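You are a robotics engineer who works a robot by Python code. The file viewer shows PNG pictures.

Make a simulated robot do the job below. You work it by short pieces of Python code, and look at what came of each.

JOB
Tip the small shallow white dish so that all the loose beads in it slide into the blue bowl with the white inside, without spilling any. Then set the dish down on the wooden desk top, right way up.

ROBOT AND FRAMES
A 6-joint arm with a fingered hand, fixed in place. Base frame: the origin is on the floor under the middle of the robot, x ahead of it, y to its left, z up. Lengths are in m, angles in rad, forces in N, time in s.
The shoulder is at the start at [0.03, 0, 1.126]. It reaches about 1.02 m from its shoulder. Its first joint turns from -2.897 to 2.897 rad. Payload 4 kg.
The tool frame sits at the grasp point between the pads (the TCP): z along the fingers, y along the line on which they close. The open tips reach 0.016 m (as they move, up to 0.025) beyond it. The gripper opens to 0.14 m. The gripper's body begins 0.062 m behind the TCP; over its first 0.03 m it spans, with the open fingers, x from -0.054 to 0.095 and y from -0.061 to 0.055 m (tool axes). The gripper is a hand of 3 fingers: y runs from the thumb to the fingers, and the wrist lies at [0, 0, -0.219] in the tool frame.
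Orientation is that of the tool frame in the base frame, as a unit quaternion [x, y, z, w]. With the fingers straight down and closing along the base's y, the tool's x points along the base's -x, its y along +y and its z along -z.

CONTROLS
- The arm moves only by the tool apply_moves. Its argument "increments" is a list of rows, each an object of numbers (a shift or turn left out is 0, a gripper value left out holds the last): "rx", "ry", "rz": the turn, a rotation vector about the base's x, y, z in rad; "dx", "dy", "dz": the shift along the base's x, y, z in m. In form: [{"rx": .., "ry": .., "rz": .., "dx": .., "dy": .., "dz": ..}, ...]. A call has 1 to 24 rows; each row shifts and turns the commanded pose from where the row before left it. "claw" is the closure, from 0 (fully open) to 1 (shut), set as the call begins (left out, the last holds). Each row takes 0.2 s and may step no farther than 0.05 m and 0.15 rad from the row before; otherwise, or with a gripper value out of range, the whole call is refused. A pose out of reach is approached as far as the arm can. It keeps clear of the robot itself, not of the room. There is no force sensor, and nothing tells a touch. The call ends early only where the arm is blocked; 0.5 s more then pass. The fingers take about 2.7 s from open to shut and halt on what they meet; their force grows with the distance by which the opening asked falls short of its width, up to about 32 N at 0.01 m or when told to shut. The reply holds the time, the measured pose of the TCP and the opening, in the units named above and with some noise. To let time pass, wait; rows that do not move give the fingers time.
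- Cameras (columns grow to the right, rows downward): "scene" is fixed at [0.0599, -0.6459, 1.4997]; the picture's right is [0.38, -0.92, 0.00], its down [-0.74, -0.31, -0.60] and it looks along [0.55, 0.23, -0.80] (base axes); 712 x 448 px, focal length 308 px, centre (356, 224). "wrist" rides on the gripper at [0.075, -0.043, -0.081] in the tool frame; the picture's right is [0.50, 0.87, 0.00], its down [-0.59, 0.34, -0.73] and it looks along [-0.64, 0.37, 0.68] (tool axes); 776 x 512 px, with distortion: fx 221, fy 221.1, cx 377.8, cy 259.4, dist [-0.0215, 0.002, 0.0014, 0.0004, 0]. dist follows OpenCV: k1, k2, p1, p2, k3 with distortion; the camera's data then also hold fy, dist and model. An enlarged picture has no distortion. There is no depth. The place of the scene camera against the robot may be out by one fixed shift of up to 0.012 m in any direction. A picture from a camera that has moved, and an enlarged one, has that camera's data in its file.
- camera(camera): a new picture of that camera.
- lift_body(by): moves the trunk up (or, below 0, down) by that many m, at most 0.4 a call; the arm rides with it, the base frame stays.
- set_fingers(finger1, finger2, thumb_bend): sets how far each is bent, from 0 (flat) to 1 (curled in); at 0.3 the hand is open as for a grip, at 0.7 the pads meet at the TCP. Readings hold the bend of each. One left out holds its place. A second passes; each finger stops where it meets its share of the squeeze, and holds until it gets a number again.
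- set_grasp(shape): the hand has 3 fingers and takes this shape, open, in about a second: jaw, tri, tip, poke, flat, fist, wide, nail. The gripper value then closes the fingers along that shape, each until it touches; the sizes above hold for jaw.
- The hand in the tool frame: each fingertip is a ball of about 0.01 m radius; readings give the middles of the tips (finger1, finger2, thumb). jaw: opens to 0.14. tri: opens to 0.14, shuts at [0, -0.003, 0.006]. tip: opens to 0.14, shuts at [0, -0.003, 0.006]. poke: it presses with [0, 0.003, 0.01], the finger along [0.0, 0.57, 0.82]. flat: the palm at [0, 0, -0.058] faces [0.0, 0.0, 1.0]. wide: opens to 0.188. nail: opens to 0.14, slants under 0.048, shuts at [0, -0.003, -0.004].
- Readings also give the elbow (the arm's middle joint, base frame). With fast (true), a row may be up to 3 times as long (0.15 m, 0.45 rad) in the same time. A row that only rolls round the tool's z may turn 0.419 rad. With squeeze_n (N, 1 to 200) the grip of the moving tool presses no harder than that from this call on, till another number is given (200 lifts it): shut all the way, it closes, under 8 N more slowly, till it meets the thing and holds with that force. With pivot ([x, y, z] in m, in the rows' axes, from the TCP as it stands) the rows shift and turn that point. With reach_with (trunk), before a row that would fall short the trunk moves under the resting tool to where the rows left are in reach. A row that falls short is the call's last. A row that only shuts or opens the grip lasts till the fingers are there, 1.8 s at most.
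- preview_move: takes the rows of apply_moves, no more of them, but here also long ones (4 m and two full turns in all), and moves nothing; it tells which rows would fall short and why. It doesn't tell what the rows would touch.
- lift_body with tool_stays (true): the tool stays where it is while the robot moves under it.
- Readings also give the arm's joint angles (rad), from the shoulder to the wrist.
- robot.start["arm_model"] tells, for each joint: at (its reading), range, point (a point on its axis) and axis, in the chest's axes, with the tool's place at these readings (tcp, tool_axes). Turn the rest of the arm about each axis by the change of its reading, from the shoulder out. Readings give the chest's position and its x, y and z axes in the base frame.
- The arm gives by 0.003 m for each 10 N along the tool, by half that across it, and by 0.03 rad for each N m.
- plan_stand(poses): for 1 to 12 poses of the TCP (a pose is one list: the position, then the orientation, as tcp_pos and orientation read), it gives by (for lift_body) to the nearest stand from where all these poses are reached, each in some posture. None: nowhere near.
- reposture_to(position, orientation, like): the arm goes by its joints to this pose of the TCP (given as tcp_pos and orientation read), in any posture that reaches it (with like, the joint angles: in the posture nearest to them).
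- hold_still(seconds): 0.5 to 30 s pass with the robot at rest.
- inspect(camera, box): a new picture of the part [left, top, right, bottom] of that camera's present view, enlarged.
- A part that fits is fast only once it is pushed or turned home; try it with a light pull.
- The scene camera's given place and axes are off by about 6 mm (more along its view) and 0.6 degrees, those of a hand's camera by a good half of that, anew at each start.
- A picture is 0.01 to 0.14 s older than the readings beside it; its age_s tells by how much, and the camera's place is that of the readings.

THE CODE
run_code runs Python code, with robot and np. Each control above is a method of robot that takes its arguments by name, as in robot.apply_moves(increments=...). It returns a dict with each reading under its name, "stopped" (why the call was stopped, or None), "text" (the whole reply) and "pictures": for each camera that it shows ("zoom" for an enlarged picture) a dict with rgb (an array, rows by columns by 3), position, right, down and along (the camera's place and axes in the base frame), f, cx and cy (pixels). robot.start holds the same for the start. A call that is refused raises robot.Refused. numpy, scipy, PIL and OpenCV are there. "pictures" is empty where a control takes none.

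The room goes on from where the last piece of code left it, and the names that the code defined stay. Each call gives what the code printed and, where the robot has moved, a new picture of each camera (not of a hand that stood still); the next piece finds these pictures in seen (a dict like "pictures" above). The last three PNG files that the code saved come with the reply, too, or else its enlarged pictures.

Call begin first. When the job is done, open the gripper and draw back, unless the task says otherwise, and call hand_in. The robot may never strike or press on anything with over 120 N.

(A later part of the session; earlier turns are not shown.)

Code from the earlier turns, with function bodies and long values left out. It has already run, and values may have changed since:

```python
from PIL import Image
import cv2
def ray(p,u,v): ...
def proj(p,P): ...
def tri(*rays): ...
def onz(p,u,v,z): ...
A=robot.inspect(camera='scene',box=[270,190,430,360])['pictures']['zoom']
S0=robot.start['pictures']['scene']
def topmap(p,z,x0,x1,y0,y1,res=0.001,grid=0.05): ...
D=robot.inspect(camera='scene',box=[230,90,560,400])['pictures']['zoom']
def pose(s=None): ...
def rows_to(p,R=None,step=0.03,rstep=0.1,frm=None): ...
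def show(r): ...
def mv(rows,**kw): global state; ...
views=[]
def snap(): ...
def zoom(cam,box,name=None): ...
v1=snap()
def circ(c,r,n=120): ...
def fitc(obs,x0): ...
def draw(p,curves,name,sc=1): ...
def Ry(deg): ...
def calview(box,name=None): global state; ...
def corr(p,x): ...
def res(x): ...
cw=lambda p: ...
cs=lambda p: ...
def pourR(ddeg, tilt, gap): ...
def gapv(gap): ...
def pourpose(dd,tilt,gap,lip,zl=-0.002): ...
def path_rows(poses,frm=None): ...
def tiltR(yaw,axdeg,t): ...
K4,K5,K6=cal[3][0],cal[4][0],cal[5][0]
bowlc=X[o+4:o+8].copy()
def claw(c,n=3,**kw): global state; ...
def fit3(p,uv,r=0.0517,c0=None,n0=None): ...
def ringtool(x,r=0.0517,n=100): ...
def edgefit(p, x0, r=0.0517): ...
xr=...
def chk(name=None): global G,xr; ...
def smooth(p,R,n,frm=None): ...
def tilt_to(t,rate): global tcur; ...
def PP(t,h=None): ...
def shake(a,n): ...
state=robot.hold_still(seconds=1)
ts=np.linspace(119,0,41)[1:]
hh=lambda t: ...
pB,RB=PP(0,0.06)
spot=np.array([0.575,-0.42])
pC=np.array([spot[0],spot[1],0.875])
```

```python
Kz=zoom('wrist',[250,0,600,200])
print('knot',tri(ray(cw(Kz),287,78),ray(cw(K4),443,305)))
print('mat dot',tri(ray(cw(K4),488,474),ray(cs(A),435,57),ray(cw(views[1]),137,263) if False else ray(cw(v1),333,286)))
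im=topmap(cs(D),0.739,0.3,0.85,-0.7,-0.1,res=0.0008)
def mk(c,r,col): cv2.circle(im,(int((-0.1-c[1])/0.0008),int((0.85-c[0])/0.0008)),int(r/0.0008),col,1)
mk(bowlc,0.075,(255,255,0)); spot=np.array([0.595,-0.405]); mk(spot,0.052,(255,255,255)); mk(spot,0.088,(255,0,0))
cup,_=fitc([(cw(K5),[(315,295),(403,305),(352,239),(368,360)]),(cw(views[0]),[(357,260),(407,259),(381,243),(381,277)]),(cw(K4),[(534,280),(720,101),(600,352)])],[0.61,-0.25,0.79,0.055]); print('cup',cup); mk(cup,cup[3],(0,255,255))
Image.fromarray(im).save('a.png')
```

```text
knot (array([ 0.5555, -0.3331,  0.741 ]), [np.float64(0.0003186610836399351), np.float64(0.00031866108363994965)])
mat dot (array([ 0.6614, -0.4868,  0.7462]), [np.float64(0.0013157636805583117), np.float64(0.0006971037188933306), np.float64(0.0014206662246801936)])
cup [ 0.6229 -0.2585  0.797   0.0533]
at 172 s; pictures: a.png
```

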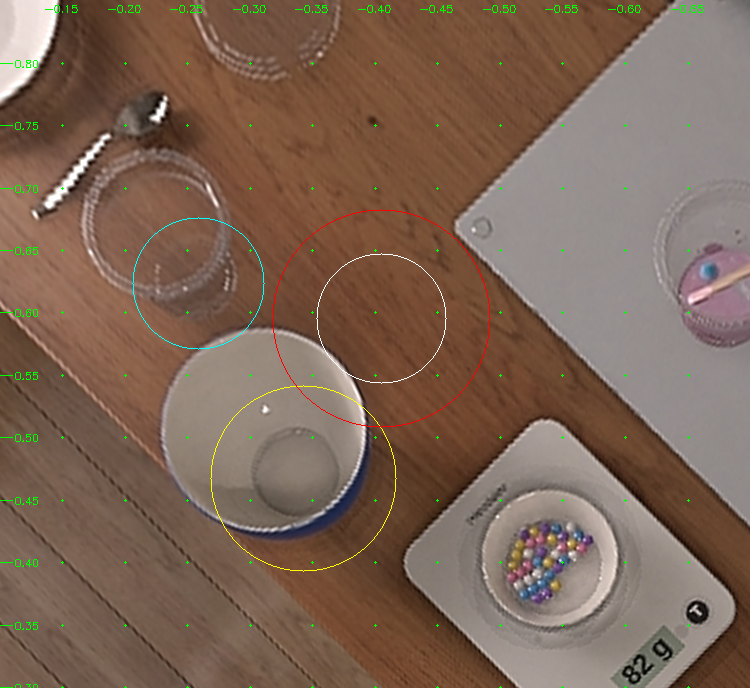

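```python
spot=np.array([0.59,-0.425]); RP=Ry(-55)
pD=np.array([*spot,0.875]); pE=np.array([*spot,0.81]); pF=np.array([*spot,0.773])
mv(smooth(pD,RP,12,frm=(pC,RB)))
mv(smooth(pE,RP,10,frm=(pD,RP)))
Image.fromarray(snap()['rgb']).save('a.png')
mv(smooth(pF,RP,10,frm=(pE,RP)))
chk(); zoom('scene',[280,150,420,270],'b.png')
```

```text
{'time': 175.2, 'tcp_pos': [0.5911, -0.424, 0.8731], 'orientation': [0.466, 0.885, 0.002, -0.002], 'width': 0.0953, 'bend': [0.43, 0.43, 0.43], 'joint angles': [0.649, 1.019, 0.0, 2.073, 0.003, 1.576, -1.25], 'stopped': None}
{'time': 177.7, 'tcp_pos': [0.5921, -0.4239, 0.8095], 'orientation': [0.466, 0.885, 0.002, -0.002], 'width': 0.0953, 'bend': [0.43, 0.43, 0.43], 'joint angles': [0.649, 1.127, 0.0, 2.18, 0.003, 1.576, -1.25], 'stopped': None}
{'time': 180.2, 'tcp_pos': [0.5899, -0.4269, 0.7715], 'orientation': [0.466, 0.885, 0.002, -0.002], 'width': 0.0953, 'bend': [0.43, 0.43, 0.43], 'joint angles': [0.653, 1.201, 0.0, 2.227, 0.003, 1.576, -1.253], 'stopped': None}
   dish in tool [-0.0025  0.0018  0.0029 -0.0073 -0.0055] 54 0.029 width 0.0953
at 180 s; pictures: scene, wrist, a.png, b.png
```

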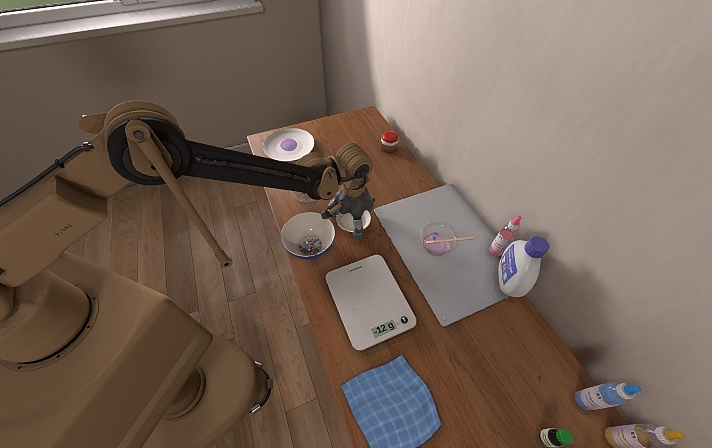

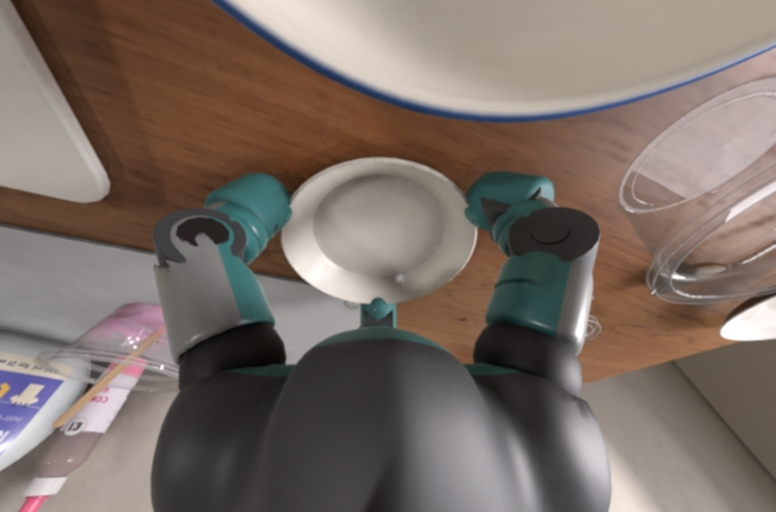

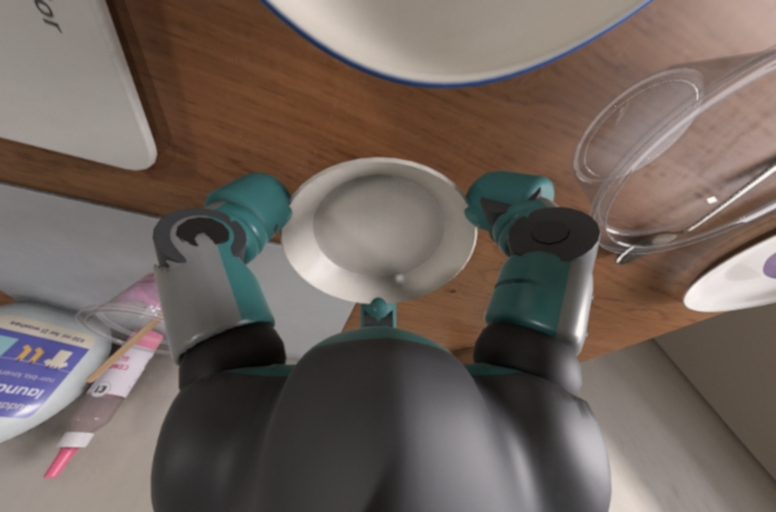

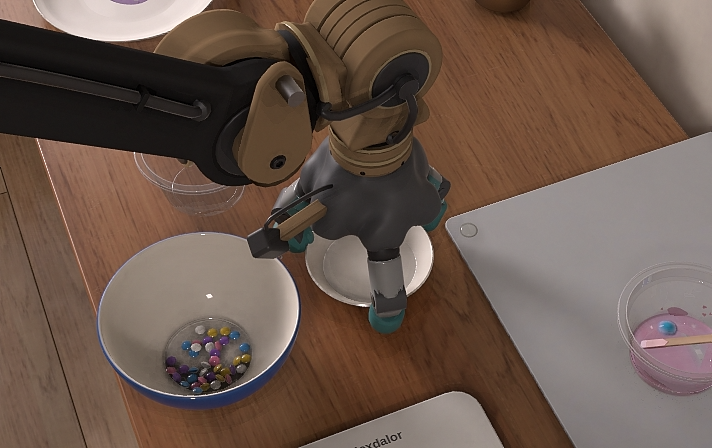

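```python
def ringpx():
    G=zoom('wrist',[180,110,580,360]); x,n,e=edgefit(cw(G),xr)
    uv=proj(cw(G),ringtool(x)); return uv.min(0),uv.max(0),G
print(ringpx()[:2])
for dz in (-0.005,-0.002,-0.0015):
    mv([dict(dz=dz/2),dict(dz=dz/2),dict(dz=0)]); a,b,G=ringpx(); print('   ',a,b)
    if state['tcp_pos'][2]<0.7628: break
Image.fromarray(G['rgb']).save('a.png')
```

```text
(array([197.9286, 111.1887]), array([571.9474, 389.213 ]))
{'time': 181.3, 'tcp_pos': [0.5904, -0.4258, 0.7676], 'orientation': [0.466, 0.885, 0.002, -0.002], 'width': 0.0953, 'bend': [0.43, 0.43, 0.43], 'joint angles': [0.651, 1.211, 0.0, 2.234, 0.003, 1.576, -1.251], 'stopped': None}
    [197.9251 111.2807] [572.0135 389.2285]
{'time': 182.4, 'tcp_pos': [0.5897, -0.4254, 0.7654], 'orientation': [0.466, 0.885, 0.002, -0.002], 'width': 0.0953, 'bend': [0.43, 0.43, 0.43], 'joint angles': [0.651, 1.213, 0.0, 2.239, 0.003, 1.576, -1.251], 'stopped': None}
    [198.1127 111.1954] [571.8651 389.3081]
{'time': 183.5, 'tcp_pos': [0.5912, -0.4249, 0.7618], 'orientation': [0.466, 0.885, 0.002, -0.002], 'width': 0.0953, 'bend': [0.43, 0.43, 0.43], 'joint angles': [0.649, 1.216, 0.0, 2.241, 0.003, 1.576, -1.25], 'stopped': None}
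    [198.0104 111.0947] [572.0888 389.336 ]
at 183 s; pictures: scene, wrist, a.png
```

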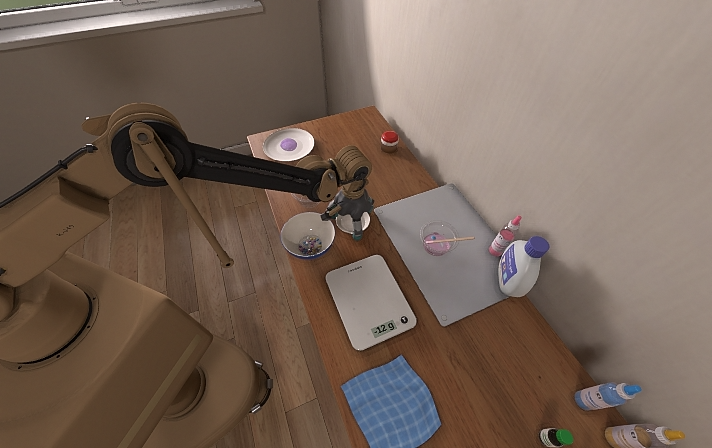

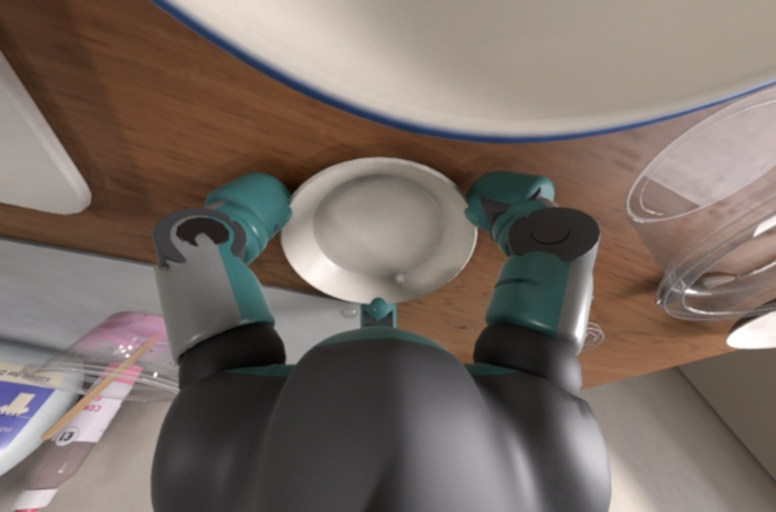

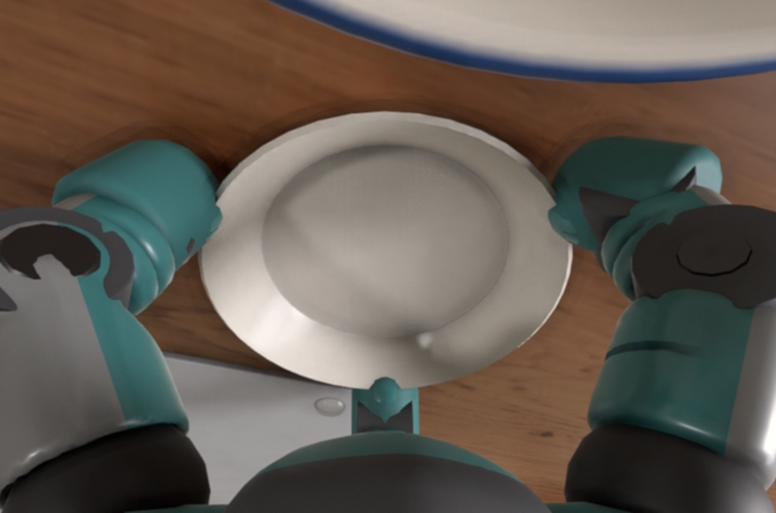

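```python
for c in (0.30,0.27,0.23,0.15):
    claw(c,n=3); a,b,G=ringpx(); print('   ',a,b)
Image.fromarray(G['rgb']).save('a.png')
```

```text
0.3 0.099 [[0.0525, 0.0301, 0.0061], [-0.0514, 0.0294, 0.007], [-0.0005, -0.0606, 0.0059]] [0.42, 0.42, 0.42] [0.5912, -0.4249, 0.7618] None
    [198.5162 109.8288] [570.8739 387.8866]
0.27 0.1024 [[0.0528, 0.0308, 0.0054], [-0.0531, 0.0307, 0.0058], [-0.0006, -0.0606, 0.0059]] [0.41, 0.41, 0.41] [0.5912, -0.4249, 0.7621] None
    [201.2279 107.9501] [569.9323 384.5225]
0.23 0.1079 [[0.0552, 0.0322, 0.0057], [-0.0553, 0.0322, 0.0061], [0.0005, -0.063, 0.0055]] [0.4, 0.4, 0.39] [0.5912, -0.4249, 0.762] None
    [200.775  107.7473] [569.8806 384.6109]
0.15 0.1197 [[0.0602, 0.0346, 0.0055], [-0.0601, 0.0342, 0.0062], [0.0003, -0.0701, 0.0059]] [0.36, 0.36, 0.36] [0.5912, -0.4249, 0.762] None
    [200.5389 107.5756] [569.7213 384.6358]
at 187 s; pictures: scene, wrist, a.png
```

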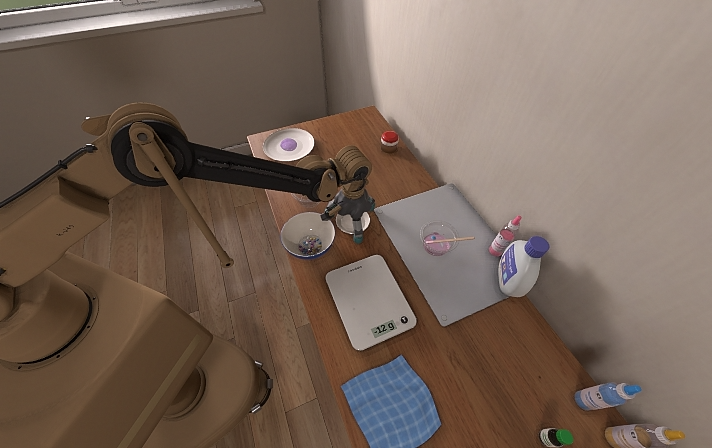

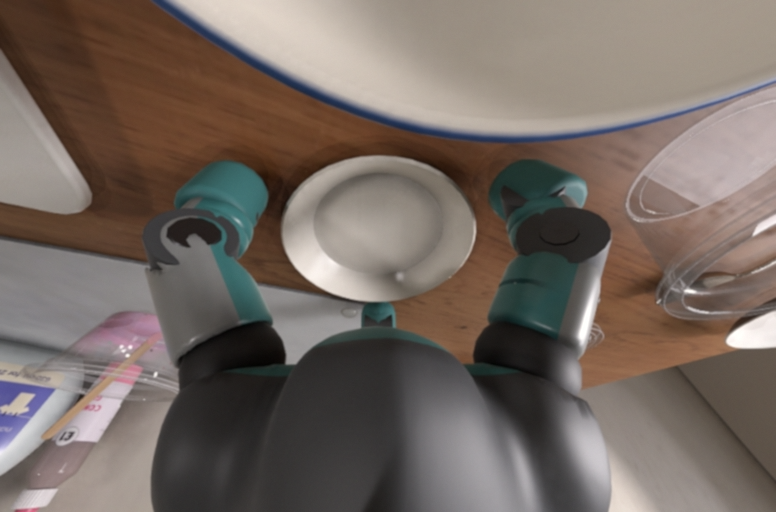

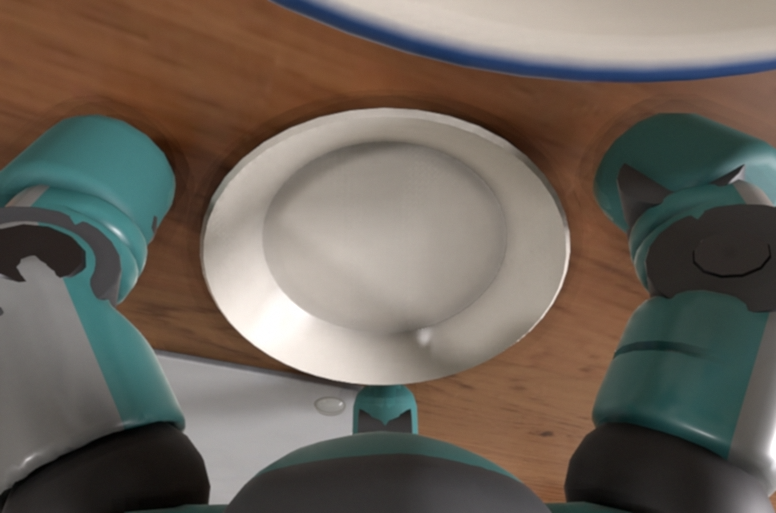

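```python
p0,_=pose()
mv(smooth([p0[0],p0[1],0.92],RP,12))
claw(0.0)
mv(smooth([0.50,-0.36,0.93],RP,8)); zoom('wrist',[290,70,450,190],'a.png')
mv(smooth([0.22,-0.30,1.12],Ry(-30),20))
state=robot.hold_still(seconds=2)
zoom('scene',[270,180,430,360],'b.png')
S1=robot.camera(camera='scene')['pictures']['scene']
Image.fromarray(np.vstack([S0['rgb'],S1['rgb']])).save('c.png')
```

```text
{'time': 189.7, 'tcp_pos': [0.5921, -0.4247, 0.9203], 'orientation': [0.459, 0.889, 0.0, 0.0], 'width': 0.1197, 'bend': [0.36, 0.36, 0.36], 'joint angles': [0.648, 0.951, 0.0, 1.988, 0.0, 1.571, -1.265], 'stopped': None}
0.0 0.1398 [[0.0702, 0.0398, 0.0059], [-0.07, 0.0402, 0.006], [-0.0005, -0.0797, 0.0057]] [0.28, 0.3, 0.3] [0.5921, -0.4246, 0.92] None
{'time': 193.1, 'tcp_pos': [0.5011, -0.3612, 0.9305], 'orientation': [0.462, 0.887, -0.004, 0.0], 'width': 0.1398, 'bend': [0.29, 0.3, 0.3], 'joint angles': [0.651, 0.661, 0.0, 2.213, -0.009, 1.571, -1.26], 'stopped': None}
{'time': 197.6, 'tcp_pos': [0.2169, -0.2984, 1.12], 'orientation': [0.261, 0.965, 0.004, 0.002], 'width': 0.1398, 'bend': [0.29, 0.3, 0.3], 'joint angles': [1.014, -0.202, 0.0, 1.813, 0.007, 1.574, -2.054], 'stopped': None}
at 200 s; pictures: scene, wrist, a.png, b.png, c.png
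```

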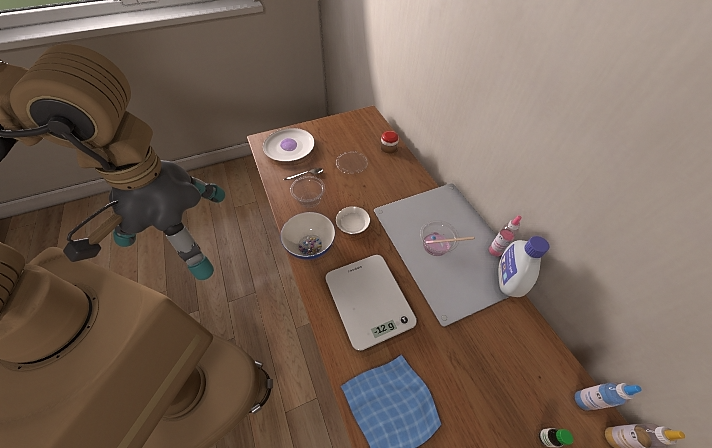

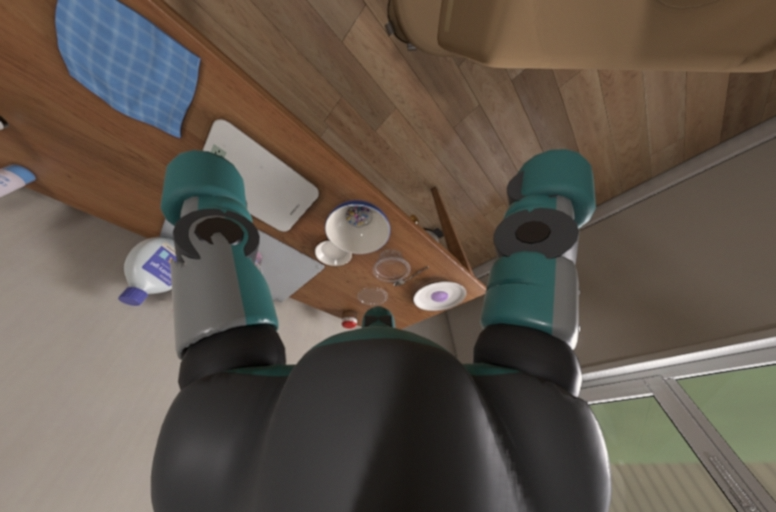

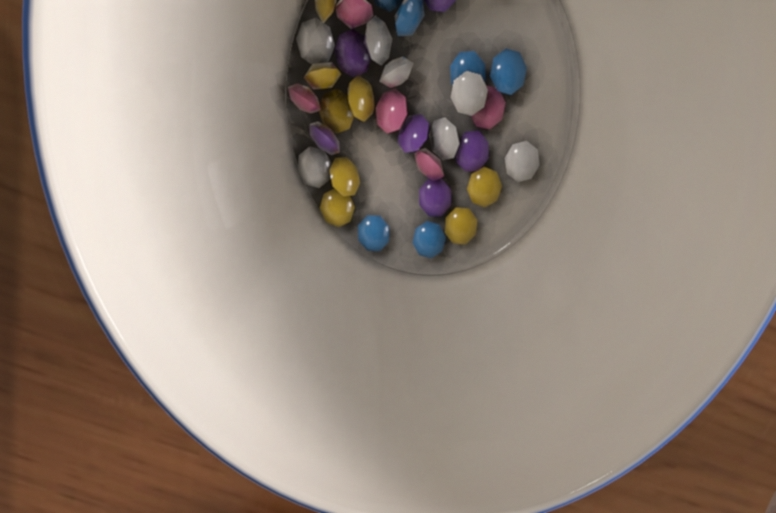

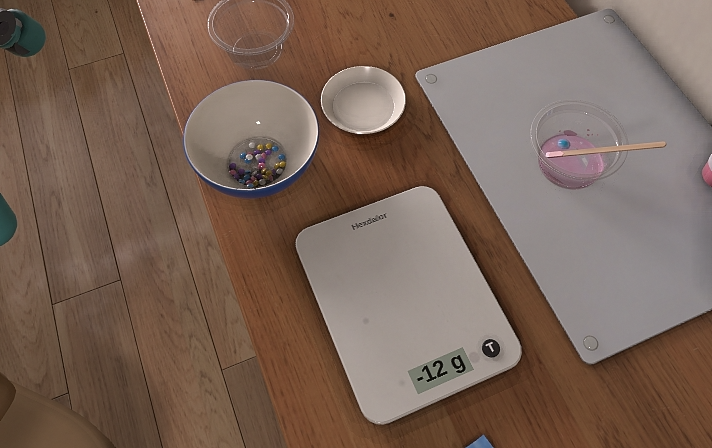

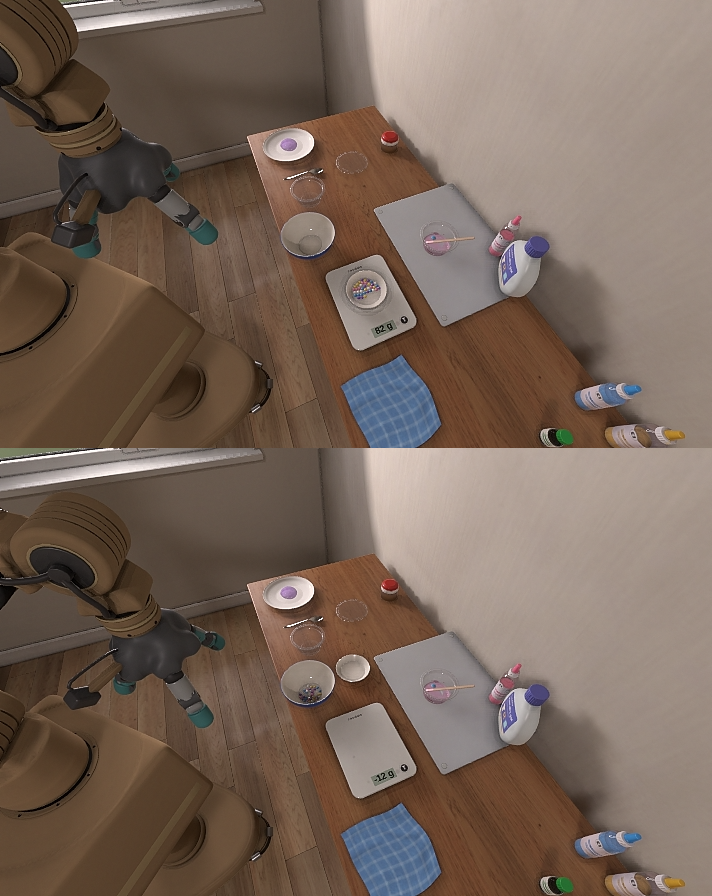

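Request:
hand_in()

```text
Handed in.
```

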